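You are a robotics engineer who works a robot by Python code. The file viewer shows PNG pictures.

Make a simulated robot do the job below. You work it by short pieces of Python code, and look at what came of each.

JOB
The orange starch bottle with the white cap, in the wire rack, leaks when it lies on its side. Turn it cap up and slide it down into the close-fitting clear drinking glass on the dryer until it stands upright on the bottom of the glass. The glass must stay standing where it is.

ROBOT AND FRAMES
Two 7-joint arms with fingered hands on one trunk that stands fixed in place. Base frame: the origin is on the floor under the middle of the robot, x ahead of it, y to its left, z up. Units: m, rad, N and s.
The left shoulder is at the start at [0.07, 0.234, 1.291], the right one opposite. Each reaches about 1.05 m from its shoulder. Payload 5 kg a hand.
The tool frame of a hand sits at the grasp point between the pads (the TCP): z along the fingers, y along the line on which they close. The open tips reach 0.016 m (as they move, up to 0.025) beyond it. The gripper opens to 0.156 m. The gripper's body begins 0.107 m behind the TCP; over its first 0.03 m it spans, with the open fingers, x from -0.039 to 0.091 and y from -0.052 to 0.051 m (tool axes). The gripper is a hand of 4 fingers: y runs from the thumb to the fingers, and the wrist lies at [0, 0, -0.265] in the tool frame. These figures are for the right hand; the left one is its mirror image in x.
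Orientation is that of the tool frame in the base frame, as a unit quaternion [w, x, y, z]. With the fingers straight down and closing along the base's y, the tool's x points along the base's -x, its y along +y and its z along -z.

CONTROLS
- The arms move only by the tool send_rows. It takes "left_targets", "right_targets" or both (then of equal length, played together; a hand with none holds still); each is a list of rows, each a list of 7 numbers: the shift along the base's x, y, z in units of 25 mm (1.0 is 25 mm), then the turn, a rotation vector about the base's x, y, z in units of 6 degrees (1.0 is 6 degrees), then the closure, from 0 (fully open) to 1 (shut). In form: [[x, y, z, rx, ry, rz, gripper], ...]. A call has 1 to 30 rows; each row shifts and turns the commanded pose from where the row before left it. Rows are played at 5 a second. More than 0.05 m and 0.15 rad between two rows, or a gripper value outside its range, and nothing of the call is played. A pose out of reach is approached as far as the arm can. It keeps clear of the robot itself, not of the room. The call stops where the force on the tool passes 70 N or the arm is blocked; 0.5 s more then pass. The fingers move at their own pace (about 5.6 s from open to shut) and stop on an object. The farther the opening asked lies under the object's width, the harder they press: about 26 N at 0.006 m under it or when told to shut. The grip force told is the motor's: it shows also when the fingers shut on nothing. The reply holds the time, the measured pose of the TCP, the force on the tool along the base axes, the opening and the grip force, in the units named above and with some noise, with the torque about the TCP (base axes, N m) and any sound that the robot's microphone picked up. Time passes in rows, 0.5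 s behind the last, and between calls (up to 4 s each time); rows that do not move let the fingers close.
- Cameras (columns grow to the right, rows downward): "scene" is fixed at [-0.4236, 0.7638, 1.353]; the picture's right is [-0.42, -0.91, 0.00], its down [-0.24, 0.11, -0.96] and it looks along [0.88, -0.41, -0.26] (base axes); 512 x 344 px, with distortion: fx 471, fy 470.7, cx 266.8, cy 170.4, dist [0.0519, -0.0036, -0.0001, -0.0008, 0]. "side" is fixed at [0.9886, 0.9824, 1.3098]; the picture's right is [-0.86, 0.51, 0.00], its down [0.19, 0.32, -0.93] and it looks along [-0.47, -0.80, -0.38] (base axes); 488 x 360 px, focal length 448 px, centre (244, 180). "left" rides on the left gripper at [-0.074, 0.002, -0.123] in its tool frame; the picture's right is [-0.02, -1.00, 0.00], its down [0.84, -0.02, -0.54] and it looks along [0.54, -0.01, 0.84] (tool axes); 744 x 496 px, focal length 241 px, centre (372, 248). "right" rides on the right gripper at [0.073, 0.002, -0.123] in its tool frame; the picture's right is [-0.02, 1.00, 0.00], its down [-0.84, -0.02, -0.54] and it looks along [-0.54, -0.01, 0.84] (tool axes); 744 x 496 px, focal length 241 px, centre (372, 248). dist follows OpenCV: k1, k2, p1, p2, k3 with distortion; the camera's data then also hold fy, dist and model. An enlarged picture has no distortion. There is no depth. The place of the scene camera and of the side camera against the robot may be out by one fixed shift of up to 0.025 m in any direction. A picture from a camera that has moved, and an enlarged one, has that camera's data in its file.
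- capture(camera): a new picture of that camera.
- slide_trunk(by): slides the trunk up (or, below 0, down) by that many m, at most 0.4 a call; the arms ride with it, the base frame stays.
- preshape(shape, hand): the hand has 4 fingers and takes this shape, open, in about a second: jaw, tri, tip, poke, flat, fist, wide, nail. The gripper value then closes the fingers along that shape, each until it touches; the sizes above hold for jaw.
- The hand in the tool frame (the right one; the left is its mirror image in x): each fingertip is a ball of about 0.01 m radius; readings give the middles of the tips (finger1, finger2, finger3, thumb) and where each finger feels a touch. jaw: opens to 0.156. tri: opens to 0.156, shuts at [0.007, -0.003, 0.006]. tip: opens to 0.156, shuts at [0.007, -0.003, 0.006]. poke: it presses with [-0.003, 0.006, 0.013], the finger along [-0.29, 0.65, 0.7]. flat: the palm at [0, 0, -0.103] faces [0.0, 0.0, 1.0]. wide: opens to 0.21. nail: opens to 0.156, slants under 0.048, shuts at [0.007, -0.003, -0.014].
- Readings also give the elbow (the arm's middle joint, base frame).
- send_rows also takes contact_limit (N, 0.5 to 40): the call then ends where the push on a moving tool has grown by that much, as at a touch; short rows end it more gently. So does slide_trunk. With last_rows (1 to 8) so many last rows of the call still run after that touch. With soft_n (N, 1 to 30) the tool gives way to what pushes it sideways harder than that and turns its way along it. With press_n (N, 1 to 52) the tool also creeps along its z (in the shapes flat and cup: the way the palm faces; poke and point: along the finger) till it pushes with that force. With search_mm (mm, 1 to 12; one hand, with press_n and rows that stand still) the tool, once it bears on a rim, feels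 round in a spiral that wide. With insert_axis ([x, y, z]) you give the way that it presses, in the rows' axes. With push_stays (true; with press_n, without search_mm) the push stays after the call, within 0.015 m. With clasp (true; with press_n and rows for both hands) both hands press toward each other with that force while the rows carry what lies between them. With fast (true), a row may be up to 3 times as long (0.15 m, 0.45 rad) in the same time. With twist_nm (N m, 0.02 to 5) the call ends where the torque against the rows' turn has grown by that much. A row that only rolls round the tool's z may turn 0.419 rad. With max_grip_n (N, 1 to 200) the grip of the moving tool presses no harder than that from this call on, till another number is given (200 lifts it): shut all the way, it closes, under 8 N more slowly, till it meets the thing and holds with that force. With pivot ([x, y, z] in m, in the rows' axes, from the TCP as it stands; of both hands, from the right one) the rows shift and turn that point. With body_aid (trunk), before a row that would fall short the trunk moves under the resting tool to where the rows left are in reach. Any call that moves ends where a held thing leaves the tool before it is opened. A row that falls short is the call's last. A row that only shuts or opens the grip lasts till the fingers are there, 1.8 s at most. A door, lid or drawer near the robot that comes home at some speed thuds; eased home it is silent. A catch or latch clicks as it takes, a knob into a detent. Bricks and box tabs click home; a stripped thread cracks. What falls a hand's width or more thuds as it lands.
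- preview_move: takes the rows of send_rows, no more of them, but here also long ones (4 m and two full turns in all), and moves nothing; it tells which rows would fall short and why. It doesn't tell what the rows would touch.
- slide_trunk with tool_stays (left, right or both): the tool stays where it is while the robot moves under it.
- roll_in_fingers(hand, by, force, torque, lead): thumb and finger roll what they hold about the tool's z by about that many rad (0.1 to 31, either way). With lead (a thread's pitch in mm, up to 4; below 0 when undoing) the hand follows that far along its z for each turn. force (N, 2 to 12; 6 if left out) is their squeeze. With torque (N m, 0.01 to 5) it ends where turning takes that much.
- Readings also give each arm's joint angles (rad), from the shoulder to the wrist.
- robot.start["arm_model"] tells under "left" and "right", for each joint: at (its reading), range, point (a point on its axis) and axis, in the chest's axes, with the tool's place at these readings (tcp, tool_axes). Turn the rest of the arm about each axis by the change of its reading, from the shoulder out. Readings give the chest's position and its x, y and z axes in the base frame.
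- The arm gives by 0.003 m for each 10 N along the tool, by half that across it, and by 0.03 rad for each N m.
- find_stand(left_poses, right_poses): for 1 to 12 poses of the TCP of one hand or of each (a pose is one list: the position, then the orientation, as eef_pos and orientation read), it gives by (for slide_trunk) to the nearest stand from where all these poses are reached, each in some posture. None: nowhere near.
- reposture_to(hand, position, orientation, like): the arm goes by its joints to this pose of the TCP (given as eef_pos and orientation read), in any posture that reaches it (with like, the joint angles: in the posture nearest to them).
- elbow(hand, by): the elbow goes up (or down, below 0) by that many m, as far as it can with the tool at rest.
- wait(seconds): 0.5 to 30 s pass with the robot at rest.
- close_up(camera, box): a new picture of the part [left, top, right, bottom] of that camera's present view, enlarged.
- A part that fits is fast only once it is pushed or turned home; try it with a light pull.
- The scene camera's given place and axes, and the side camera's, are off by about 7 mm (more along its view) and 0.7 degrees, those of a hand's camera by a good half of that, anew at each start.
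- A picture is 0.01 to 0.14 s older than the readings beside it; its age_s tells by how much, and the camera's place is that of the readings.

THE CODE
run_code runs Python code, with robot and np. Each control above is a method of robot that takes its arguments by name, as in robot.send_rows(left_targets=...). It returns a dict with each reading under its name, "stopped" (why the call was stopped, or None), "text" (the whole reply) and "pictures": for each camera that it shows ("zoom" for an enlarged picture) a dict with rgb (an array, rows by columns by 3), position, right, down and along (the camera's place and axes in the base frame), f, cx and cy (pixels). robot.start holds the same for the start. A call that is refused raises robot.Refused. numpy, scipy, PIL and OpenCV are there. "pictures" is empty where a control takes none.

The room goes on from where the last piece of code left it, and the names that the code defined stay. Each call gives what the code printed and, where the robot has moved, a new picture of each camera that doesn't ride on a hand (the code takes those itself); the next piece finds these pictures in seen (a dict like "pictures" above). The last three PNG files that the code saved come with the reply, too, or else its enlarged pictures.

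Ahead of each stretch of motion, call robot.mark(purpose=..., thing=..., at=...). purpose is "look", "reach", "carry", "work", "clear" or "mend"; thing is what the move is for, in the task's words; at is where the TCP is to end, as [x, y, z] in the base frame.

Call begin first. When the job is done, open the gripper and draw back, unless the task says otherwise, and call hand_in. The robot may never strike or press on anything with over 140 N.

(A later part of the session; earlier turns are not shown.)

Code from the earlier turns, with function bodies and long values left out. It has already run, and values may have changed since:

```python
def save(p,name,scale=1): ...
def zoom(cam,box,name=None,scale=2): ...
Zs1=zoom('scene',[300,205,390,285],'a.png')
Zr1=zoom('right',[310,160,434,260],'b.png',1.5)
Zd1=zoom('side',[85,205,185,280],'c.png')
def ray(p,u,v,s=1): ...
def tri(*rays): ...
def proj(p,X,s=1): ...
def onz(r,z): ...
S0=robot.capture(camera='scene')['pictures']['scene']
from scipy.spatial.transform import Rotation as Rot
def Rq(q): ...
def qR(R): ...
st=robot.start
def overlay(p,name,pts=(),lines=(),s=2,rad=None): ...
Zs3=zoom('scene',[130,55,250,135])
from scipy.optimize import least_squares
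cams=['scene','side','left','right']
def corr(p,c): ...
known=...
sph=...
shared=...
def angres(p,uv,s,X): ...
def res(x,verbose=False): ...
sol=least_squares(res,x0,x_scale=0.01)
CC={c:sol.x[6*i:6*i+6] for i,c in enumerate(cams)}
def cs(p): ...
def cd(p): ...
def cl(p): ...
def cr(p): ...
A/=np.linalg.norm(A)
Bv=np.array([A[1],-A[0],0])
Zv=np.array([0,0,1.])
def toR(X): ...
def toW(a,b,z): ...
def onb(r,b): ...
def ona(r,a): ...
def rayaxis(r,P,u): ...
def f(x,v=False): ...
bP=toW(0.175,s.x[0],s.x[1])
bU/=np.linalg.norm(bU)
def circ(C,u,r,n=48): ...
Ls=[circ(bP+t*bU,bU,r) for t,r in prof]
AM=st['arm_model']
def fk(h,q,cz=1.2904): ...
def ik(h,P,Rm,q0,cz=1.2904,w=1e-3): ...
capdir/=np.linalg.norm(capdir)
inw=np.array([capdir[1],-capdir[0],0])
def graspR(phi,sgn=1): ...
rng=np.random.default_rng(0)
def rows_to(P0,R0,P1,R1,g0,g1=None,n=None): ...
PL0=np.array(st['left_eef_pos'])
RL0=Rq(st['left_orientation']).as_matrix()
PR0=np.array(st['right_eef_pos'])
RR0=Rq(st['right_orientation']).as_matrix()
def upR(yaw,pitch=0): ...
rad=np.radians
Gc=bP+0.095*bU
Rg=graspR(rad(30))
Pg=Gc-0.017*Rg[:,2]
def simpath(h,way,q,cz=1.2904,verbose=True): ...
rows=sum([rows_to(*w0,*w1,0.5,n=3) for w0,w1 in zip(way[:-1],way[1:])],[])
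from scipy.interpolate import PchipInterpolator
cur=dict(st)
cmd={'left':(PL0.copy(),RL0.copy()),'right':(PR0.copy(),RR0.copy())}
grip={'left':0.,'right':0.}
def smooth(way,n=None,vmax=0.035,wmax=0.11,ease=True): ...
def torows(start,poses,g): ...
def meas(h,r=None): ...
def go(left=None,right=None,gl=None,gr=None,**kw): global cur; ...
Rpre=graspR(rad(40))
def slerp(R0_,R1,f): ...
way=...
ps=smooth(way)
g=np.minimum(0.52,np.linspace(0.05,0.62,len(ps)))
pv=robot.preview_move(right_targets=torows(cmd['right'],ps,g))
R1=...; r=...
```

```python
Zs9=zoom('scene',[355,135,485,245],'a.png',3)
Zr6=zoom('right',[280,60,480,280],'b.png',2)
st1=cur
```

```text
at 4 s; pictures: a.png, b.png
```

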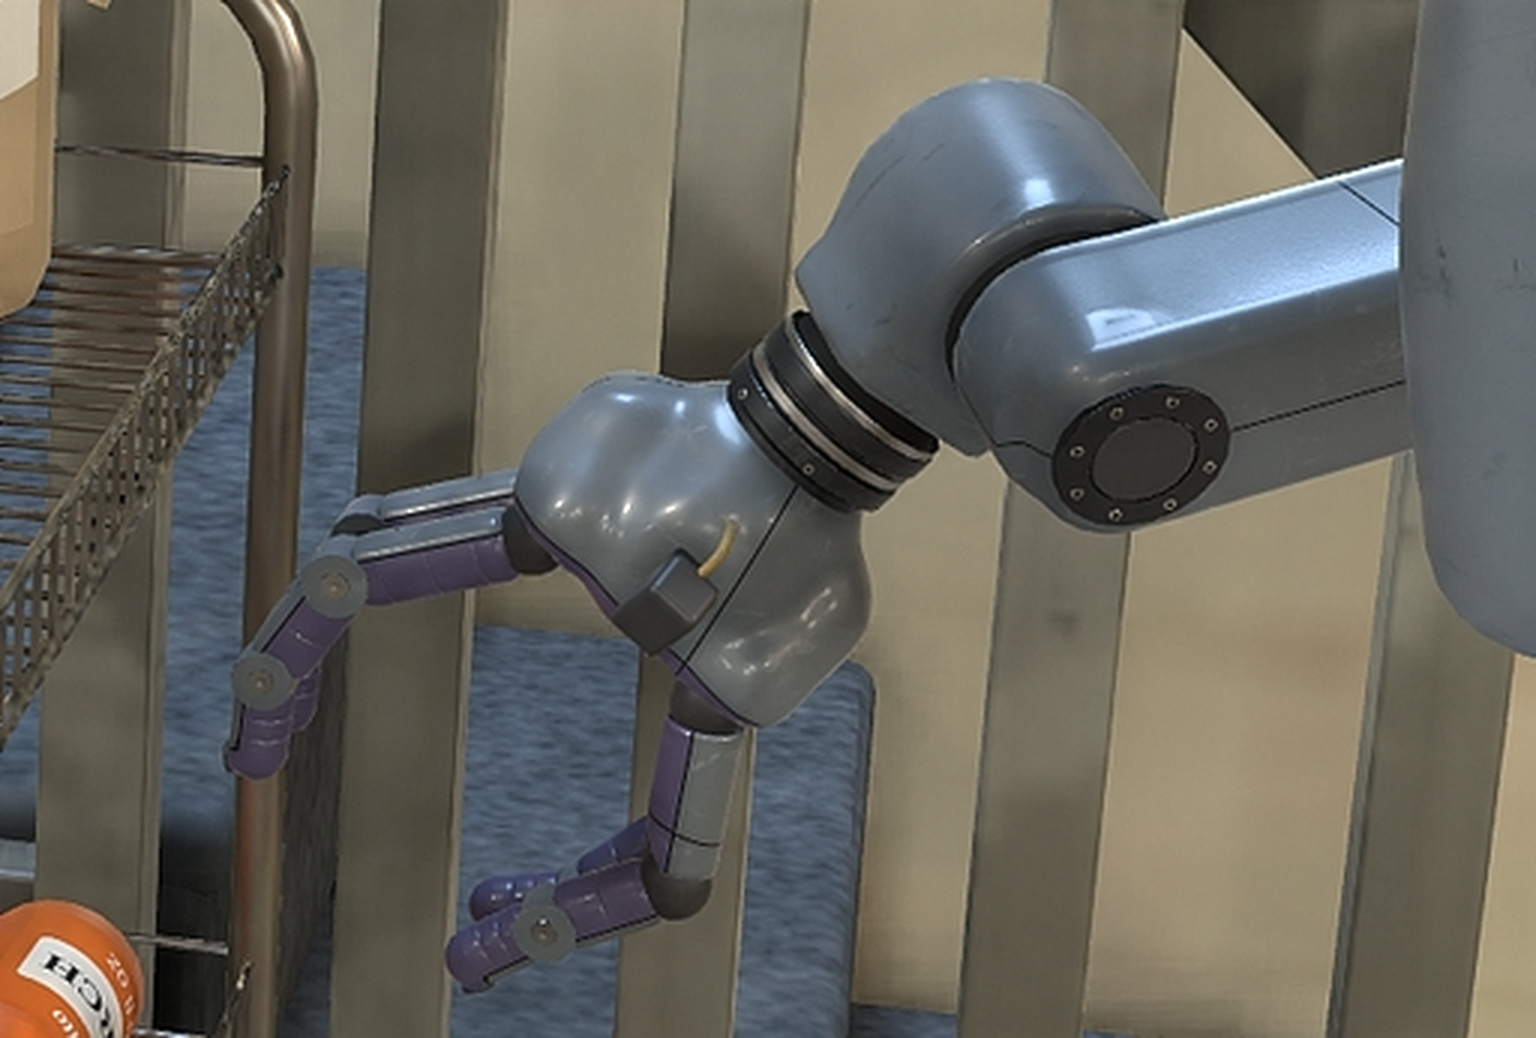

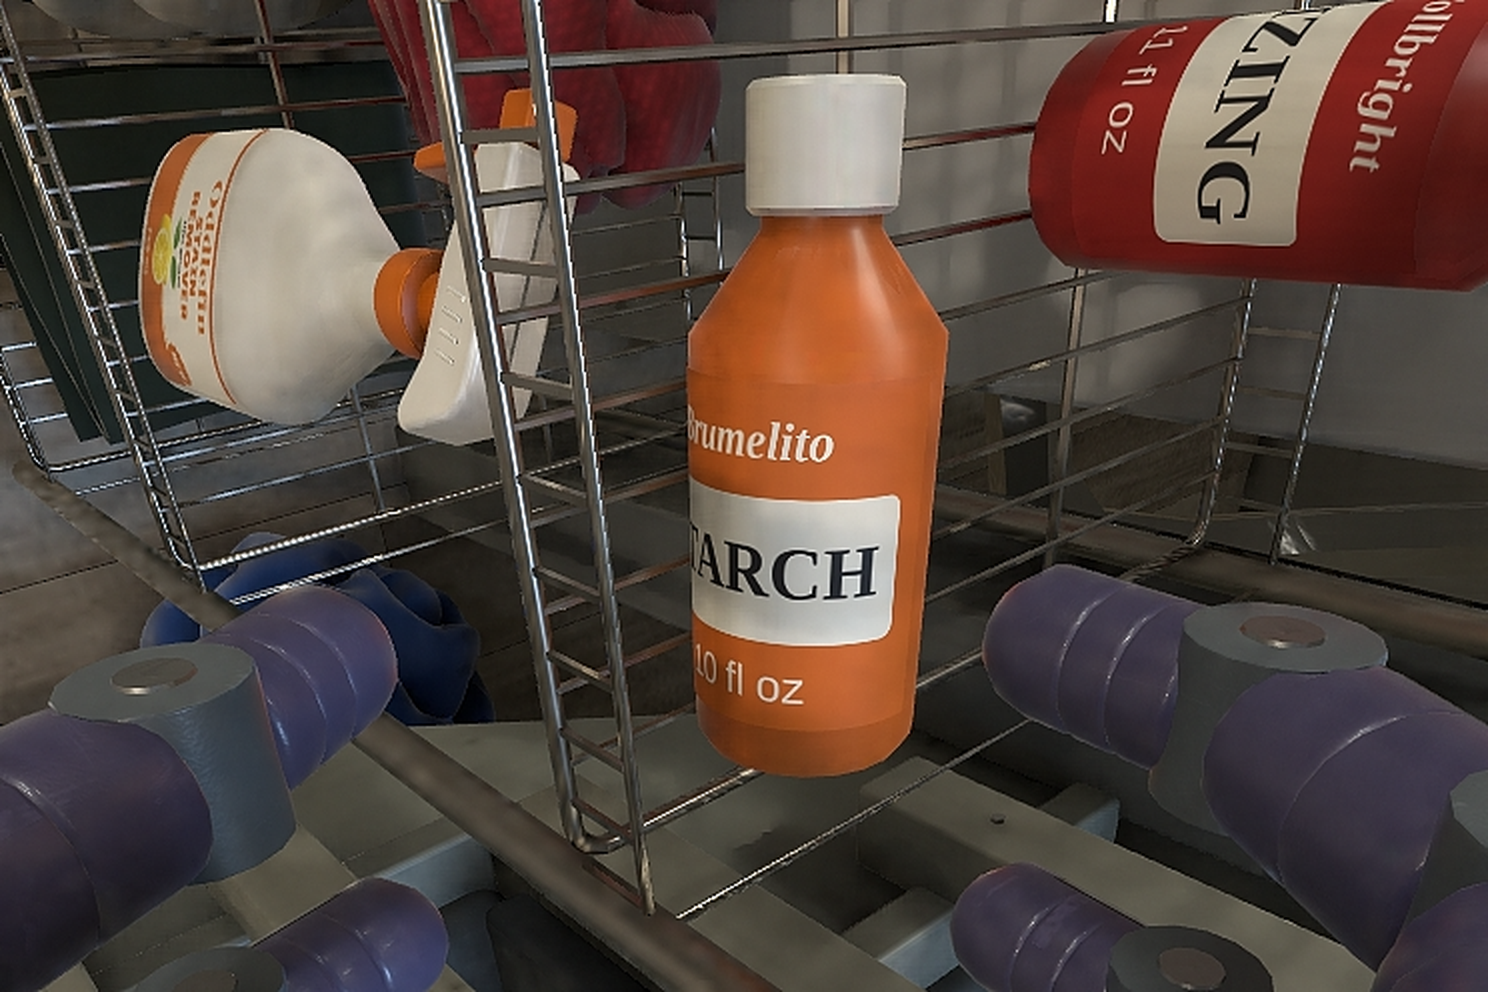

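```python
P1,R1m=meas('right',st1)
TR1=P1+np.array(st1['right_fingertips'])@R1m.T
known+=[('scene',Zs9,3,(260,750),TR1[0]),('scene',Zs9,3,(474,957),TR1[3]),('scene',Zs9,3,(497,901),TR1[2])]
for n,uv in(('H',(853,572)),('oz',(781,690)),('o',(820,445)),('railFar',(649,911)),('railEndFar',(680,916)),('cap',(827,78))):shared[n].append(('right',Zr6,2,uv))
shared['screw2']=[('scene',Zs1,2,(519,463)),('right',Zr6,2,(997,820))]
sph+=[('right',Zr6,2,[(1060,564),(1005,592),(982,650)],TR1[0]),('right',Zr6,2,[(1015,863),(970,882),(950,925)],TR1[1]),('right',Zr6,2,[(320,586),(378,615),(398,670)],TR1[3]),('right',Zr6,2,[(380,878),(428,900),(447,945)],TR1[2])]
names=list(shared)
X0=np.array([tri(*[ray(corr(p,CC[c]),u,v,s) for c,p,s,(u,v) in shared[n]])[0] for n in names])
sol=least_squares(res,np.concatenate([sol.x[:29],X0.ravel()]),x_scale=0.01)
res(sol.x,True)
CC={c:sol.x[6*i:6*i+6] for i,c in enumerate(cams)};print({c:v.round(4) for c,v in CC.items()})
PT=dict(zip(names,sol.x[29:].reshape(-1,3)))
for n in('cap','railFar','topRailFar','H','oz','o'):print(n,toR(PT[n]))
def intool(p,uv,s,x,P,R):
    o,d=ray(p,*uv,s);o=R.T@(o-P);d=R.T@d;return (o+d*(x-o[0])/d[0]).round(4)
for nm,uv,x in(('f1 DIP',(259,682),.034),('f1 PIP',(335,586),.035),('f1 base',(535,545),.022),('th DIP',(543,931),.034),('th PIP',(676,884),.022),('th base',(703,703),.022),('tip',(260,750),.022),('tip',(474,957),.022),('wr',(797,272),0),('wr',(860,160),0),('wr',(920,103),0),('wr',(985,78),0),('palm',(518,470),0),('palm',(600,378),0),('palm',(765,726),0),('palm',(868,630),0),('fl',(735,370),0)):
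    print(nm,intool(cs(Zs9),uv,3,x,P1,R1m))
for uv in[(535,40),(562,250),(596,510),(625,720)]:print('rail',toR(onz(ray(cr(Zr6),*uv,2),.731)))
for uv in[(443,40),(478,270),(521,520),(560,750)]:print('lowrail',toR(onz(ray(cr(Zr6),*uv,2),.696)))
for uv in[(650,52),(650,178),(650,294),(650,398),(650,490),(650,578),(650,657),(660,725)]:print('wire',toR(onz(ray(cr(Zr6),*uv,2),.6975)))
q=np.array(st1['right_joint angles']);p_,R_,pts,axs=fk('right',q);print(p_-P1,axs[5]@R1m)
```

```text
scene [-4.7 -4.6 -1.7]
scene [-1.9 -5.2 -0.8]
scene [-2.5 -2.  -0.5]
scene [-2.2 -3.9 -0.2]
scene [-4.  -2.6  0.3]
side [ 2.3  0.7 -0.5]
side [ 2.7 -0.2 -1. ]
side [-0.4 -1.  -0.2]
side [-1.1  0.6  0.3]
side [0.2 1.4 0.4]
side [-1.4  1.8  0.4]
side [-0.8  2.5  0.6]
side [-0.4  1.6  0.4]
scene [-4.3  9.3  0. ]
scene [ 0.9  7.6 -1.3]
scene [-1.5 11.5 -1.1]
left [-0.3  1.1  0.3]
left [ 0.1  0.4 -0.6]
left [-0.   0.3 -0.5]
left [-0.9 -0.1 -0.7]
right [0.6 2.4 2.5]
right [1.  2.2 1.3]
right [-4.4 -0.6  1.6]
right [-0.9  1.4  1.9]
right [-1.1  0.8  1.1]
right [0.8 2.2 1.9]
right [ 1.1  1.5 -0.1]
right [ 1.7  0.8 -1.4]
green [0.7754 0.0114 1.2727] [np.float64(2.5), np.float64(2.5)]
cream [0.7033 0.128  1.2609] [np.float64(1.4), np.float64(1.4)]
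brown [0.6183 0.2001 1.1746] [np.float64(0.3), np.float64(0.3)]
button [0.5849 0.2392 0.8466] [np.float64(3.5), np.float64(2.1), np.float64(3.6)]
cap [0.6765 0.054  0.7411] [np.float64(4.5), np.float64(1.3), np.float64(4.7)]
rim [0.6842 0.6118 1.0171] [np.float64(4.0), np.float64(3.1)]
H [ 0.7192 -0.0215  0.7721] [np.float64(7.7), np.float64(0.3), np.float64(7.5)]
oz [ 0.7262 -0.0497  0.7635] [np.float64(6.6), np.float64(0.9), np.float64(7.2)]
o [ 0.6974 -0.0053  0.7661] [np.float64(6.2), np.float64(1.1), np.float64(6.3)]
railFar [ 0.734  -0.1096  0.7528] [np.float64(5.3), np.float64(2.6), np.float64(7.2)]
railEndFar [ 0.7593 -0.1153  0.7429] [np.float64(8.9), np.float64(3.8), np.float64(8.1), np.float64(10.7)]
topRailFar [ 0.7286 -0.109   1.0302] [np.float64(0.8), np.float64(0.8)]
grayH [0.6878 0.0985 1.215 ] [np.float64(2.2), np.float64(2.2)]
tanH [ 0.7414 -0.0073  1.2265] [np.float64(3.5), np.float64(3.5)]
tanlabel [ 0.7127 -0.0044  1.1491] [np.float64(1.3), np.float64(1.3)]
tanoz [0.714  0.0225 1.0392] [np.float64(1.7), np.float64(1.7)]
screw [ 0.7544 -0.1805  0.549 ] [np.float64(3.2), np.float64(3.2)]
knot [ 0.6117 -0.3231  0.6474] [np.float64(0.1), np.float64(0.1)]
knot2 [ 0.6065 -0.3342  0.8711] [np.float64(2.7), np.float64(2.7)]
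dial [0.5754 0.2921 0.7619] [np.float64(2.8), np.float64(2.8)]
dryerCorner [0.5173 0.6573 0.921 ] [np.float64(1.1), np.float64(0.8), np.float64(1.0)]
screw2 [ 0.7787 -0.0497  0.7319] [np.float64(49.2), np.float64(49.2)]
rimL [-0.3 -0.3  0.2  0.4  0.2 -0.1 -0.  -0.2  0.1 -0.2 -0.9 -1.2] 0.0376529989717805 0.012236183016342637 [-0.00296755  0.03300017 -0.00524676]
{'scene': array([-0.0475,  0.0344,  0.0212,  0.0388,  0.0308,  0.0398]), 'side': array([ 0.0209, -0.0156,  0.0008, -0.008 , -0.0145,  0.0146]), 'left': array([ 0.0027, -0.0041,  0.0032,  0.0002,  0.0043,  0.0076]), 'right': array([ 0.0011, -0.0048,  0.0116,  0.0074, -0.0065,  0.0265])}
cap [0.1733 0.0682 0.7411]
railFar [ 0.0171 -0.007   0.7528]
topRailFar [ 0.0214 -0.0104  1.0302]
H [0.0898 0.0449 0.7721]
oz [0.0649 0.0299 0.7635]
o [0.1166 0.041  0.7661]
f1 DIP [ 0.034   0.0662 -0.0249]
f1 PIP [ 0.035   0.0699 -0.0645]
f1 base [ 0.022   0.0349 -0.1116]
th DIP [ 0.034  -0.0465 -0.0258]
th PIP [ 0.022  -0.0656 -0.0611]
th base [ 0.022  -0.0328 -0.1091]
tip [ 0.022   0.0505 -0.0042]
tip [ 0.022  -0.0397 -0.0003]
wr [ 0.      0.0343 -0.2203]
wr [ 0.     0.044 -0.257]
wr [ 0.      0.0432 -0.2805]
wr [ 0.      0.035  -0.2977]
palm [ 0.      0.052  -0.1195]
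palm [ 0.      0.0537 -0.1577]
palm [ 0.     -0.0537 -0.1101]
palm [ 0.     -0.0543 -0.1532]
fl [ 0.      0.027  -0.1863]
rail [0.185  0.0049 0.731 ]
rail [0.1546 0.004  0.731 ]
rail [0.1081 0.0028 0.731 ]
rail [0.0602 0.0019 0.731 ]
lowrail [0.1878 0.0078 0.696 ]
lowrail [0.1501 0.0059 0.696 ]
lowrail [0.0989 0.0047 0.696 ]
lowrail [0.0387 0.0031 0.696 ]
wire [0.1832 0.0547 0.6975]
wire [0.1611 0.0513 0.6975]
wire [0.1389 0.0477 0.6975]
wire [0.1172 0.0443 0.6975]
wire [0.0964 0.041  0.6975]
wire [0.0747 0.0376 0.6975]
wire [0.0538 0.0343 0.6975]
wire [0.0332 0.0346 0.6975]
[ 2.26542162e-04 -9.46945234e-04 -2.60349528e-06] [-8.45727281e-01  5.33615272e-01 -3.27587974e-04]
at 4 s; pictures: none, as the robot has not moved
```

```python
del shared['screw2']
names=list(shared)
X0=np.array([PT[n] for n in names])
sol=least_squares(res,np.concatenate([np.zeros(27),[.0095,.04],X0.ravel()]),x_scale=0.01)
res(sol.x,True)
CC={c:sol.x[6*i:6*i+6] for i,c in enumerate(cams)};print({c:v.round(4) for c,v in CC.items()})
PT=dict(zip(names,sol.x[29:].reshape(-1,3)))
for n in('cap','railFar','topRailFar','H','oz','o'):print(n,toR(PT[n]))
for nm,uv,x in(('f1 DIP',(259,682),.034),('f1 PIP',(335,586),.035),('f1 base',(535,545),.022),('th DIP',(543,931),.034),('th PIP',(676,884),.022),('th base',(703,703),.022),('tip',(260,750),.022),('tip',(474,957),.022),('wr',(797,272),0),('wr',(860,160),0),('wr',(920,103),0),('wr',(985,78),0),('palm',(518,470),0),('palm',(600,378),0),('palm',(765,726),0),('palm',(868,630),0),('fl',(735,370),0)):
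    print(nm,intool(cs(Zs9),uv,3,x,P1,R1m))
for uv in[(535,40),(562,250),(596,510),(625,720)]:print('rail',toR(onz(ray(cr(Zr6),*uv,2),.731)))
for uv in[(443,40),(478,270),(521,520),(560,750)]:print('lowrail',toR(onz(ray(cr(Zr6),*uv,2),.696)))
for uv in[(650,52),(650,178),(650,294),(650,398),(650,490),(650,578),(650,657),(660,725)]:print('wire',toR(onz(ray(cr(Zr6),*uv,2),.6975)))
sil=[(cr(Zr1),1.5,[(335,405),(370,373),(410,339),(445,309),(480,277),(612,380),(590,400)]),
(cs(Zs1),2,[(412,286),(430,260),(445,239),(520,424),(545,384),(570,342)]),
(cd(Zd1),2,[(420,280),(480,290),(540,300),(490,526)]),(cr(Zr6),2,[(687,370),(690,550),(695,700),(945,370),(928,550),(914,700)])]
capsil=[(cd(Zd1),2,[(670,376),(710,383),(640,503),(680,511)]),(cr(Zr1),1.5,[(597,224),(618,205)]),(cr(Zr6),2,[(746,100),(746,200),(906,100),(900,200)])]
def f(x,v=False):
    P=toW(0.175,x[0],x[1]);u=-A+x[2]*Bv+x[3]*Zv;u/=np.linalg.norm(u);r=[]
    for S,rad_ in((sil,x[4]),(capsil,x[5])):
      for p,s,uvs in S:
        for uv in uvs:
            d,t=rayaxis(ray(p,*uv,s),P,u);r.append(abs(d)-rad_)
    if v:print(np.round(np.array(r)*1000,1))
    return np.array(r)
s=least_squares(f,[.068,.728,0,0,.03,.016],x_scale=0.01);print(s.x.round(4));f(s.x,True)
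bP=toW(0.175,s.x[0],s.x[1]);bU=-A+s.x[2]*Bv+s.x[3]*Zv;bU/=np.linalg.norm(bU)
for uv in[(750,77),(903,77),(747,212),(899,210),(688,335),(948,330),(697,725),(910,738),(715,753)]:print(uv,np.round(rayaxis(ray(cr(Zr6),*uv,2),bP,bU),4))
```

```text
scene [-0.9 -0.1 -0.2]
scene [-0.2 -0.7 -0.1]
scene [1.1 0.4 0.1]
scene [ 0.7  0.5 -0. ]
scene [ 0.6 -0.3 -0.1]
side [ 0.9  0.3 -0.2]
side [-0.   0.1  0. ]
side [-0.8 -0.8 -0.1]
side [-0.3  0.1  0.1]
side [0.5 0.6 0.2]
side [-0.1  0.2  0.1]
side [-0.   0.2  0.1]
side [-0.4  0.1 -0. ]
scene [-1.6 -1.   0.4]
scene [ 0.7 -1.5  0. ]
scene [-0.1  1.4 -0.2]
left [-0.2  0.4  0.1]
left [-0.7 -0.7 -0.4]
left [0.2 0.2 0.1]
left [ 0.3  0.2 -0.3]
right [-1.3 -0.1  1.2]
right [-1.8 -0.3  1.3]
right [-1.2 -1.3 -0.7]
right [-0.1 -0.6 -0.9]
right [1.1 1.5 1.1]
right [0.9 1.  0.7]
right [1.3 1.1 0. ]
right [ 0.3 -0.2 -0.3]
green [0.7843 0.0243 1.2668] [np.float64(0.3), np.float64(0.3)]
cream [0.7115 0.1361 1.2576] [np.float64(0.3), np.float64(0.3)]
brown [0.6225 0.204  1.1726] [np.float64(0.0), np.float64(0.0)]
button [0.5797 0.243  0.8384] [np.float64(0.6), np.float64(0.4), np.float64(0.5)]
cap [0.6739 0.0591 0.7306] [np.float64(1.1), np.float64(0.5), np.float64(1.0)]
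rim [0.6872 0.6192 1.0075] [np.float64(0.4), np.float64(0.2)]
H [ 0.7274 -0.0189  0.7581] [np.float64(1.1), np.float64(0.4), np.float64(0.9)]
oz [ 0.7373 -0.049   0.7472] [np.float64(0.3), np.float64(0.3), np.float64(0.4)]
o [ 0.7032 -0.0025  0.7528] [np.float64(0.4), np.float64(0.6), np.float64(0.6)]
railFar [ 0.7508 -0.1139  0.7325] [np.float64(0.1), np.float64(0.3), np.float64(0.4)]
railEndFar [ 0.7639 -0.1138  0.7323] [np.float64(1.1), np.float64(1.4), np.float64(0.3), np.float64(1.3)]
topRailFar [ 0.7504 -0.1132  1.0155] [np.float64(0.4), np.float64(0.4)]
grayH [0.6958 0.107  1.2129] [np.float64(0.6), np.float64(0.6)]
tanH [ 0.7673 -0.0052  1.2201] [np.float64(0.0), np.float64(0.0)]
tanlabel [ 0.7306 -0.0019  1.141 ] [np.float64(0.1), np.float64(0.1)]
tanoz [0.7253 0.0265 1.029 ] [np.float64(0.3), np.float64(0.3)]
screw [ 0.7723 -0.1911  0.5109] [np.float64(0.3), np.float64(0.3)]
knot [ 0.6255 -0.3394  0.6243] [np.float64(0.1), np.float64(0.1)]
knot2 [ 0.622  -0.3466  0.8594] [np.float64(0.2), np.float64(0.2)]
dial [0.5658 0.2963 0.7526] [np.float64(0.6), np.float64(0.6)]
dryerCorner [0.513  0.6643 0.9121] [np.float64(0.5), np.float64(1.5), np.float64(1.4)]
rimL [-0.3 -0.4  0.1  0.3 -0.  -0.2 -0.  -0.   0.5  0.3 -0.3 -0.6] 0.03918870927474686 0.009818455612242252 [-0.00146128  0.01193779  0.01312787]
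{'scene': array([-0.0095, -0.0129, -0.0064, -0.0066, -0.0037,  0.0155]), 'side': array([ 0.0092, -0.0074, -0.0174, -0.0051,  0.0017,  0.0027]), 'left': array([ 0.0034, -0.0014, -0.0007,  0.0017, -0.0001,  0.0005]), 'right': array([ 0.0006, -0.0021,  0.0033,  0.0088,  0.0042,  0.0011])}
cap [0.1788 0.07   0.7306]
railFar [0.0022 0.0018 0.7325]
topRailFar [0.0029 0.0021 1.0155]
H [0.0858 0.0525 0.7581]
oz [0.0575 0.0382 0.7472]
o [0.1146 0.0471 0.7528]
f1 DIP [ 0.034   0.0619 -0.0158]
f1 PIP [ 0.035   0.0671 -0.0567]
f1 base [ 0.022   0.0334 -0.106 ]
th DIP [ 0.034  -0.0525 -0.0207]
th PIP [ 0.022  -0.0704 -0.0573]
th base [ 0.022  -0.0352 -0.1057]
tip [0.022  0.0453 0.0058]
tip [ 0.022  -0.0466  0.0067]
wr [ 0.      0.037  -0.2164]
wr [ 0.      0.0482 -0.2535]
wr [ 0.      0.0482 -0.2774]
wr [ 0.      0.0406 -0.2952]
palm [ 0.      0.0513 -0.1125]
palm [-0.      0.0544 -0.1516]
palm [ 0.     -0.0561 -0.1064]
palm [ 0.     -0.055  -0.1506]
fl [ 0.      0.0285 -0.1818]
rail [0.1874 0.0015 0.731 ]
rail [0.1562 0.0016 0.731 ]
rail [0.1079 0.0019 0.731 ]
rail [0.0579 0.0026 0.731 ]
lowrail [0.1898 0.0037 0.696 ]
lowrail [0.1511 0.003  0.696 ]
lowrail [0.0982 0.0033 0.696 ]
lowrail [0.0355 0.0035 0.696 ]
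wire [0.1861 0.0517 0.6975]
wire [0.1635 0.0489 0.6975]
wire [0.1406 0.046  0.6975]
wire [0.1182 0.0433 0.6975]
wire [0.0964 0.0407 0.6975]
wire [0.074  0.0379 0.6975]
wire [0.0522 0.0352 0.6975]
wire [0.0307 0.0362 0.6975]
[ 0.0707  0.7306 -0.0707  0.0037  0.0298  0.0166]
[ 0.2  0.4 -0.  -0.4 -0.1 -0.4  0.1  0.1  0.5  0.6  0.1 -0.  -0.5  0.1
  0.2  0.4 -0.1  0.1  0.4  0.  -0.5 -0.5 -0.6  0.1  0.2  0.2  0.3 -0.3
 -0.1 -0.2 -0.2 -0.1  0.1]
(750, 77) [ 0.0156 -0.0045]
(903, 77) [-0.0156 -0.0039]
(747, 212) [0.0161 0.0194]
(899, 210) [-0.0166  0.0194]
(688, 335) [0.0295 0.0434]
(948, 330) [-0.0292  0.0426]
(697, 725) [0.0294 0.1413]
(910, 738) [-0.0291  0.1436]
(715, 753) [0.0246 0.1503]
at 4 s; pictures: none, as the robot has not moved
```

```python
for nm,uv,x in(('f3 DIP',(517,558),-.0105),('f2 DIP',(955,548),-.0105),('th DIP',(495,420),.0335),('f1 DIP',(998,402),.0335),('f1 PIP',(1150,490),.035)):
    print(nm,intool(cr(R1),uv,2,x,P1,R1m))
capdir=-bU.copy();capdir[2]=0;capdir/=np.linalg.norm(capdir);inw=np.array([capdir[1],-capdir[0],0])
def handpts(yt):
    out={}
    def chain(pts,rs):
        L=[]
        for p0,p1,r0,r1 in zip(pts[:-1],pts[1:],rs[:-1],rs[1:]):
            for u in np.linspace(0,1,10):L.append(np.r_[np.array(p0)*(1-u)+np.array(p1)*u,r0*(1-u)+r1*u])
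        return np.array(L)
    d=yt-0.0466;rs=[.010,.011,.012,.012]
    for nm,x,sg in(('f1',.022,1),('f2',-.022,1),('f3',-.022,-1)):
        out[nm]=chain([(x,sg*yt,.006),(x,sg*(.062+.9*d),-.016),(x,sg*(.0675+.4*d),-.057),(x,sg*.034,-.106)],rs)
    out['th']=chain([(.022,-yt,.006),(.022,-(.0535+.9*d),-.0207),(.022,-(.0704+.4*d),-.057),(.022,-.035,-.106)],rs)
    out['palm']=np.array([[0,sg*.03,z,.027] for sg in(1,-1) for z in(-.12,-.15)])
    out['wrist']=np.array([[0,0,-.265,.049],[0,0,-.235,.042]])
    return out
def clear(P,R,yt):
    o={}
    for nm,S in handpts(yt).items():
        X=toR(P+S[:,:3]@R.T);r_=S[:,3]
        rail=np.min(np.hypot(X[:,1]-.002,X[:,2]-.7325)-r_-.002)
        top=np.min(np.hypot(np.maximum(.002-X[:,1],0),np.maximum(np.maximum(.9817-X[:,2],X[:,2]-1.0155),0))-r_-.003)
        fl=np.min(X[:,2]-r_-.7005)
        o[nm]=(rail,top,fl)
    return dict(railf3=o['f3'][0],railth=o['th'][0],top=min(v[1] for v in o.values()),floor=min(v[2] for v in o.values()))
def pose_from_tip(b,z,phi,yt,a=0.0852):
    R=graspR(rad(phi));T=toW(a,0.055,z)+inw*(b-0.055);return T-R@np.array([0,-yt,.006]),R
b0=0.0707-0.0707*0.09
def show(b,z,phi,yt):
    P,R=pose_from_tip(b,z,phi,yt);c=clear(P,R,yt);dz=z-.7306
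    bb=max(b0,b+np.sqrt(max(0,.0396**2-dz**2))) if abs(dz)<.0396 else b0
    it=toR(P+R@np.array([0,yt,.006]))
    print((b,z,phi),{k:round(float(v)*1000,1) for k,v in c.items()},'push',round((bb-b0)*1000,1),'inner',it[1:],'gap',round((np.hypot(it[1]-bb,it[2]-.7306)-.0396)*1000,1))
yt=0.044
for b,z,phi in[(0.0,0.775,35),(0.018,0.752,30),(0.022,0.741,29.5),(0.030,0.737,29.5),(0.038,0.732,30.5),(0.046,0.725,31.5),(0.053,0.717,33),(0.058,0.712,34),(0.060,0.709,34)]:show(b,z,phi,yt)
```

```text
f3 DIP [-0.0105 -0.0614 -0.0155]
f2 DIP [-0.0105  0.06   -0.0143]
th DIP [ 0.0335 -0.0514 -0.0222]
f1 DIP [ 0.0335  0.0589 -0.0177]
f1 PIP [ 0.035   0.0638 -0.0573]
(0.0, 0.775, 35) {'railf3': 30.6, 'railth': 30.5, 'top': 17.7, 'floor': 64.5} push 0.0 inner [0.072  0.8255] gap 55.6
(0.018, 0.752, 30) {'railf3': 11.6, 'railth': 14.3, 'top': 21.1, 'floor': 41.5} push 0.0 inner [0.0941 0.796 ] gap 32.3
(0.022, 0.741, 29.5) {'railf3': 3.2, 'railth': 9.1, 'top': 15.8, 'floor': 30.5} push 0.0 inner [0.0985 0.7843] gap 24.0
(0.03, 0.737, 29.5) {'railf3': 2.6, 'railth': 11.6, 'top': 8.8, 'floor': 26.5} push 4.7 inner [0.1065 0.7803] gap 22.6
(0.038, 0.732, 30.5) {'railf3': 1.4, 'railth': 12.4, 'top': 7.1, 'floor': 21.5} push 13.2 inner [0.1137 0.7767] gap 19.0
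(0.046, 0.725, 31.5) {'railf3': 2.2, 'railth': 10.0, 'top': 7.4, 'floor': 14.5} push 20.9 inner [0.1209 0.771 ] gap 14.3
(0.053, 0.717, 33) {'railf3': 1.0, 'railth': 5.2, 'top': 8.9, 'floor': 6.5} push 25.9 inner [0.1266 0.7649] gap 10.4
(0.058, 0.712, 34) {'railf3': 0.0, 'railth': 2.3, 'top': 10.2, 'floor': 1.5} push 28.6 inner [0.1308 0.7612] gap 9.1
(0.06, 0.709, 34) {'railf3': -0.6, 'railth': 0.4, 'top': 9.4, 'floor': -1.5} push 28.9 inner [0.1328 0.7582] gap 8.7
at 4 s; pictures: none, as the robot has not moved
```

```python
way=[cmd['right'],pose_from_tip(-0.005,0.775,35,yt),pose_from_tip(0.019,0.750,30.5,yt)]
ps=smooth(way,vmax=0.018,wmax=0.05)
for P,R in ps:print(toR(P),{k:round(float(v)*1000,1) for k,v in clear(P,R,yt).items()})
pv=robot.preview_move(right_targets=torows(cmd['right'],ps,0.553));print(pv['text'])
if 'every row' in pv['text'] and min(min(clear(P,R,yt).values()) for P,R in ps)>0.006:
    robot.mark(purpose='reach',thing='orange starch bottle',at=[float(x) for x in pose_from_tip(0.063,0.7125,35,yt)[0]])
    r=go(right=ps,gr=0.553)
    P,R=meas('right');print(toR(P+np.array(r['right_fingertips'])@R.T),toR(r['right_elbow']))
    R2=robot.capture(camera='right')['pictures']['right'];save(R2,'a.png',2)
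    Zs10=zoom('scene',[300,140,460,275],'b.png',3)
```

```text
[ 0.099  -0.0497  0.8299] {'railf3': 93.3, 'railth': 90.9, 'top': 59.6, 'floor': 86.6}
[ 0.0968 -0.0379  0.8289] {'railf3': 83.7, 'railth': 81.4, 'top': 55.5, 'floor': 85.7}
[ 0.094  -0.0218  0.8258] {'railf3': 70.6, 'railth': 68.5, 'top': 53.4, 'floor': 83.0}
[ 0.0916 -0.0067  0.8212] {'railf3': 58.2, 'railth': 56.4, 'top': 45.6, 'floor': 78.9}
[0.0895 0.0074 0.8155] {'railf3': 46.6, 'railth': 45.2, 'top': 36.8, 'floor': 73.7}
[0.0879 0.0206 0.809 ] {'railf3': 36.3, 'railth': 35.4, 'top': 25.6, 'floor': 67.9}
[0.0866 0.0328 0.8017] {'railf3': 27.6, 'railth': 27.4, 'top': 18.8, 'floor': 61.4}
[0.0858 0.0439 0.7907] {'railf3': 18.1, 'railth': 19.0, 'top': 20.3, 'floor': 51.4}
[0.0854 0.051  0.7815] {'railf3': 12.4, 'railth': 14.6, 'top': 26.4, 'floor': 43.2}
[0.0853 0.0539 0.7775] {'railf3': 10.1, 'railth': 13.5, 'top': 22.1, 'floor': 39.5}
every row is in reach
right fingertips at the last pose, as now bent (base frame): [[0.748, 0.027, 0.797], [0.777, -0.006, 0.797], [0.716, -0.06, 0.749], [0.688, -0.026, 0.75]]
time: 6.2
left_eef_pos: [0.5411, 0.5046, 1.2334]
left_orientation: [0.0, -0.001, 1.0, 0.0]
left_force: [0.0, 0.3, -0.3]
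left_moment: [0.04, 0.01, 0.0]
left_gripper_width: 0.1557
left_grasp_force: 0.1
left_shape: jaw
left_fingertips: [[-0.0222, 0.0889, 0.0059], [0.0216, 0.0882, 0.0058], [0.0219, -0.0882, 0.0053], [-0.0218, -0.0885, 0.0063]]
left_joint angles: [-0.096, 1.969, 0.335, 1.801, 2.012, -1.689, 1.915]
left_elbow: [0.1158, 0.5561, 1.4359]
right_eef_pos: [0.7293, -0.0174, 0.7774]
right_orientation: [0.108, 0.396, 0.879, 0.242]
right_force: [-0.7, 0.1, 0.2]
right_moment: [-0.02, -0.01, -0.01]
right_gripper_width: 0.0692
right_grasp_force: 0.0
right_shape: jaw
right_fingertips: [[0.0218, 0.044, 0.0078], [-0.022, 0.044, 0.007], [-0.0216, -0.0439, 0.0063], [0.022, -0.0444, 0.0066]]
right_joint angles: [1.005, 0.59, -1.536, 1.541, 0.892, -0.778, 0.4]
right_elbow: [0.3323, -0.4011, 1.1259]
right joints allow a turn about the tool's z of: [3.316, -4.189]
trunk travel left (down, up): [-0.676, 0.264]
chest position: [-0.0007, 0.0005, 1.2909]
chest axes: [[1.0, 0.0, -0.0002], [0.0, 1.0, -0.0003], [0.0002, 0.0003, 1.0]]
[[0.1047 0.098  0.7932]
 [0.061  0.0949 0.7938]
 [0.0662 0.0192 0.7495]
 [0.1097 0.0216 0.7491]] [ 0.0956 -0.4971  1.1259]
at 6 s; pictures: scene, side, a.png, b.png
```

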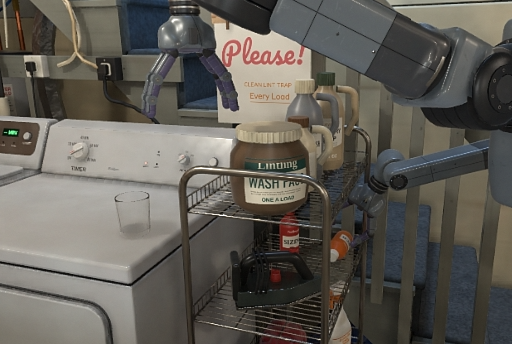

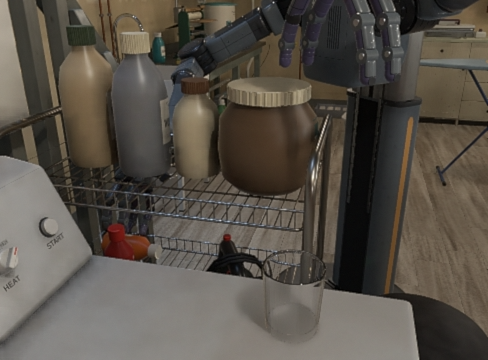

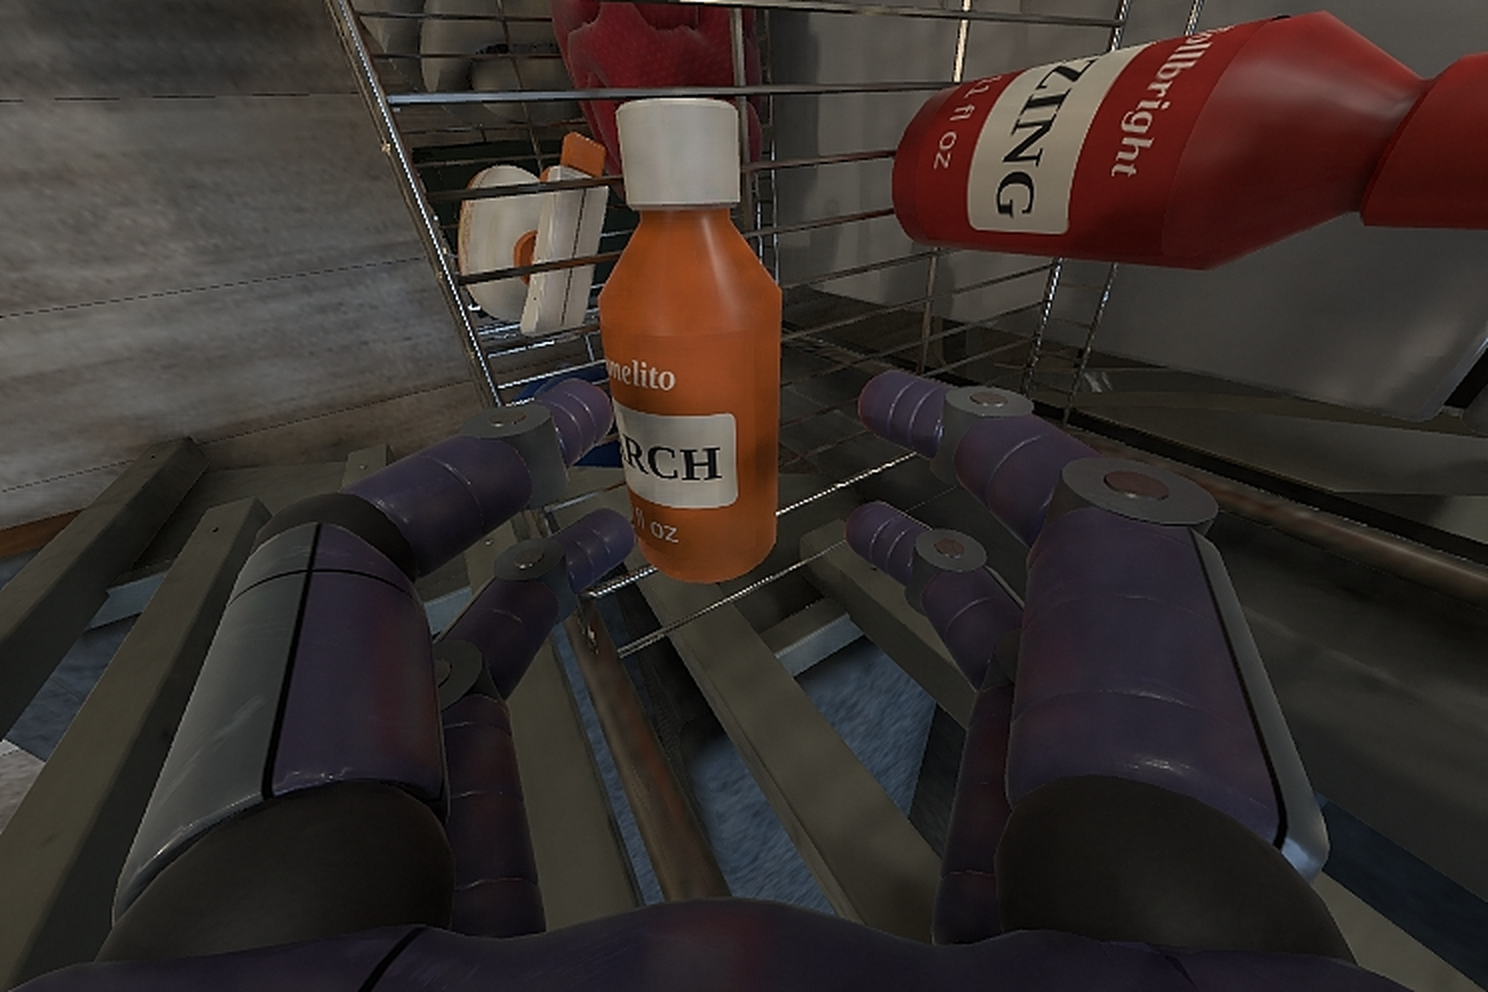

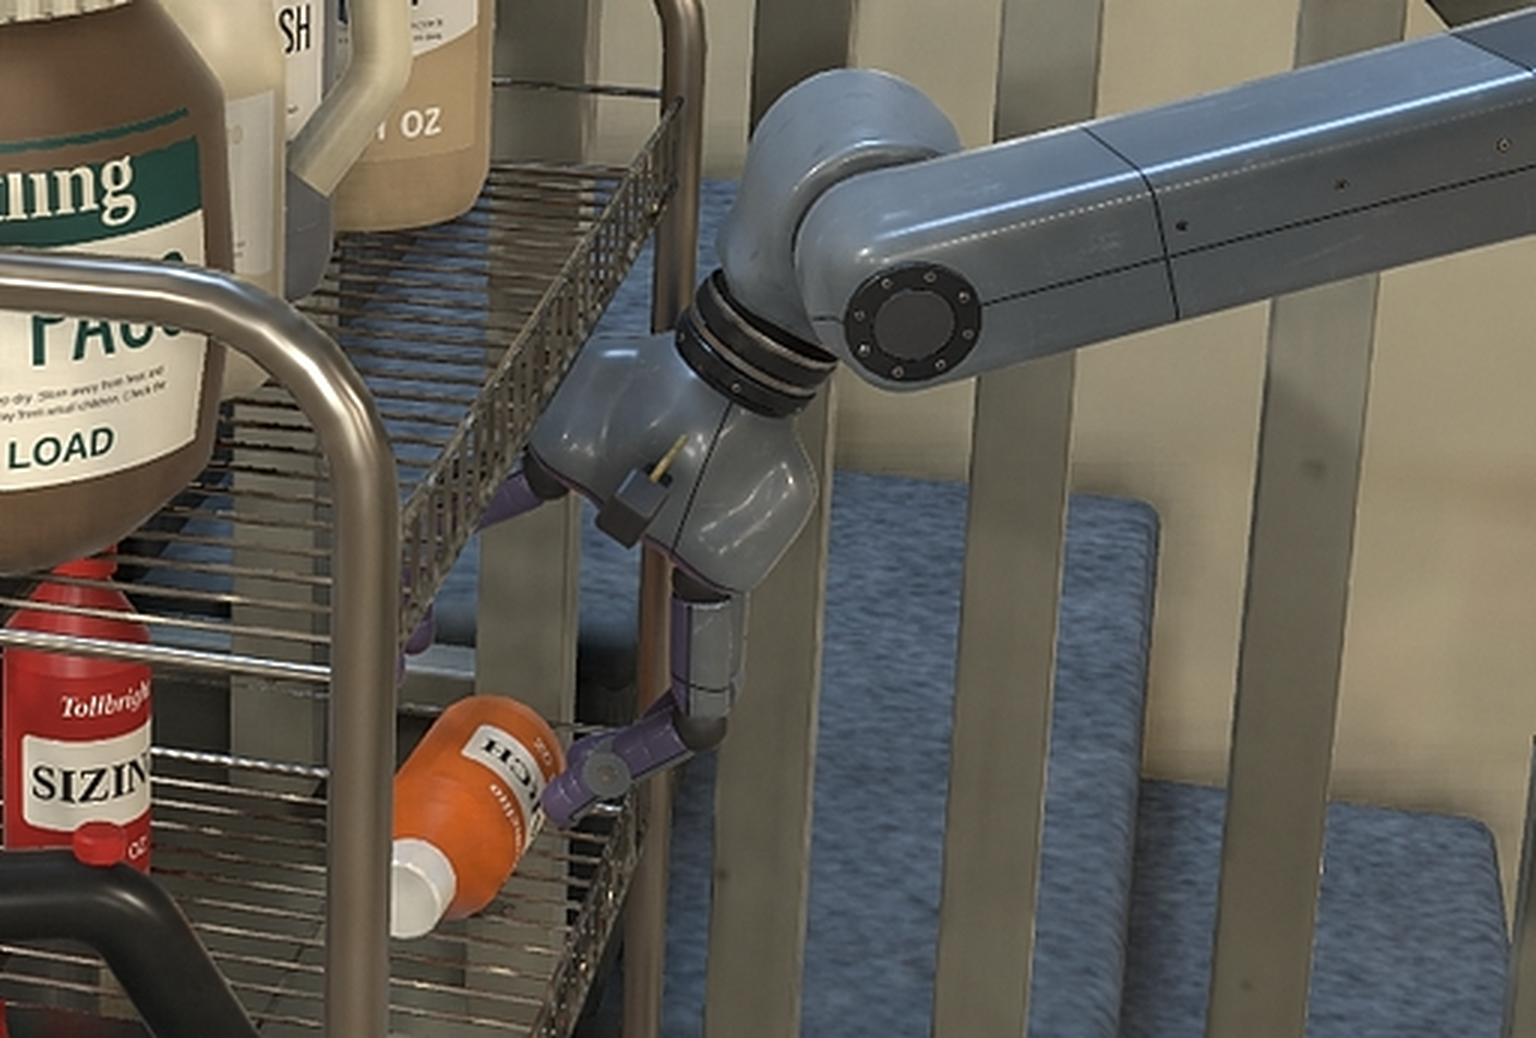

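```python
P,R=meas('right');st2=cur
for uv,x in(((718,245),0),((748,160),0),((748,160),-0.02),((790,90),-0.02),((797,235),.06)):print(intool(cs(Zs10),uv,3,x,P,R))
print('rail',[toR(onz(ray(cr(R2),*uv,2),.7325)) for uv in[(330,10),(387,147),(450,295),(490,390),(590,635)]])
print('bottle',[np.round(rayaxis(ray(cr(R2),*uv,2),bP,bU),4) for uv in[(603,320),(781,320),(778,520),(618,103),(737,101),(600,292),(781,290)]])
way=[cmd['right']]+[pose_from_tip(b,z,ph,yt) for b,z,ph in[(0.025,0.7415,30.3),(0.040,0.7345,31.8),(0.054,0.725,33.5),(0.064,0.7125,35)]]
ps=smooth(way,vmax=0.0035,wmax=0.05)
for P,R in ps:print(toR(P+R@[0,-yt,.006]),{k:round(float(v)*1000,1) for k,v in clear(P,R,yt).items()})
```

```text
[ 0.      0.0328 -0.2174]
[ 0.      0.0421 -0.2523]
[-0.02    0.0426 -0.2461]
[-0.02    0.0448 -0.2785]
[ 0.06    0.0108 -0.258 ]
rail [array([1.931e-01, 6.000e-04, 7.325e-01]), array([0.1716, 0.001 , 0.7325]), array([0.141 , 0.0018, 0.7325]), array([0.1155, 0.0024, 0.7325]), array([0.0097, 0.0037, 0.7325])]
bottle [array([0.0273, 0.0513]), array([-0.0304,  0.0535]), array([-0.0309,  0.1329]), array([ 0.0143, -0.0027]), array([-0.0174, -0.0029]), array([0.0268, 0.0431]), array([-0.0302,  0.0443])]
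[0.0877 0.0195 0.7491] {'railf3': 9.4, 'railth': 13.2, 'top': 21.5, 'floor': 38.6}
[0.0876 0.0205 0.7471] {'railf3': 8.0, 'railth': 12.3, 'top': 20.3, 'floor': 36.6}
[0.0875 0.0223 0.7444] {'railf3': 6.1, 'railth': 11.6, 'top': 18.6, 'floor': 33.9}
[0.0874 0.0243 0.7422] {'railf3': 4.8, 'railth': 11.3, 'top': 16.8, 'floor': 31.7}
[0.0872 0.0266 0.7405] {'railf3': 4.0, 'railth': 11.6, 'top': 15.0, 'floor': 30.0}
[0.087  0.0295 0.739 ] {'railf3': 3.8, 'railth': 12.4, 'top': 13.4, 'floor': 28.5}
[0.0868 0.0327 0.7377] {'railf3': 3.7, 'railth': 13.5, 'top': 12.1, 'floor': 27.2}
[0.0865 0.036  0.7364] {'railf3': 3.5, 'railth': 14.6, 'top': 11.0, 'floor': 25.9}
[0.0863 0.0392 0.735 ] {'railf3': 3.9, 'railth': 14.9, 'top': 10.0, 'floor': 24.5}
[0.0861 0.0421 0.7333] {'railf3': 4.7, 'railth': 14.8, 'top': 9.3, 'floor': 22.8}
[0.0859 0.045  0.7316] {'railf3': 5.4, 'railth': 14.5, 'top': 8.8, 'floor': 21.1}
[0.0857 0.0479 0.7297] {'railf3': 6.1, 'railth': 14.1, 'top': 8.6, 'floor': 19.2}
[0.0855 0.0507 0.7277] {'railf3': 6.6, 'railth': 13.4, 'top': 8.6, 'floor': 17.2}
[0.0853 0.0533 0.7256] {'railf3': 6.7, 'railth': 12.5, 'top': 9.0, 'floor': 15.1}
[0.0851 0.0557 0.7233] {'railf3': 6.6, 'railth': 11.4, 'top': 8.5, 'floor': 12.8}
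[0.085  0.058  0.7209] {'railf3': 6.2, 'railth': 10.0, 'top': 8.2, 'floor': 10.4}
[0.0848 0.0601 0.7182] {'railf3': 5.7, 'railth': 8.3, 'top': 8.2, 'floor': 7.7}
[0.0847 0.0621 0.7154] {'railf3': 4.8, 'railth': 6.4, 'top': 8.5, 'floor': 4.9}
[0.0846 0.0634 0.7134] {'railf3': 4.0, 'railth': 5.0, 'top': 9.0, 'floor': 2.9}
[0.0846 0.064  0.7125] {'railf3': 3.6, 'railth': 4.4, 'top': 9.2, 'floor': 2.0}
at 6 s; pictures: none, as the robot has not moved
```

```python
def brief(r,hs=('right',)):
    print('t',r['time'],'stopped',r['stopped'])
    for l in r['text'].split('\n'):
        if any(l.startswith(o) for o in('left','right') if o not in hs) or l.startswith(('chest','trunk','time')):continue
        print(l)
import io,contextlib
def goq(hs,**k):
    with contextlib.redirect_stdout(io.StringIO()):r=go(**k)
    brief(r,hs);return r
r=goq(('right',),right=ps,contact_limit=8)
P,R=meas('right');print(toR(P+np.array(r['right_fingertips'])@R.T),toR(r['right_elbow']))
R3=robot.capture(camera='right')['pictures']['right'];save(R3,'a.png',2)
Zs11=zoom('scene',[290,150,420,275],'b.png',3)
Zd11=zoom('side',[70,190,200,280],'c.png',2)
```

```text
t 10.6 stopped None
right_eef_pos: [0.7626, 0.0102, 0.7432]
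right_orientation: [0.123, 0.394, 0.869, 0.273]
right_force: [0.0, 0.5, 0.2]
right_moment: [-0.04, 0.0, 0.01]
right_gripper_width: 0.0696
right_grasp_force: 0.0
right_shape: jaw
right_fingertips: [[0.0218, 0.044, 0.0078], [-0.022, 0.044, 0.007], [-0.022, -0.0456, 0.0075], [0.0226, -0.0451, 0.0059]]
right_joint angles: [0.976, 0.461, -1.552, 1.339, 0.859, -0.641, 0.386]
right_elbow: [0.3437, -0.3611, 1.1065]
right joints allow a turn about the tool's z of: [3.316, -4.538]
[[0.1005 0.1399 0.762 ]
 [0.0568 0.1365 0.7626]
 [0.0618 0.0635 0.711 ]
 [0.1063 0.0659 0.7126]] [ 0.1158 -0.4607  1.1065]
at 11 s; pictures: scene, side, a.png, b.png, c.png
```

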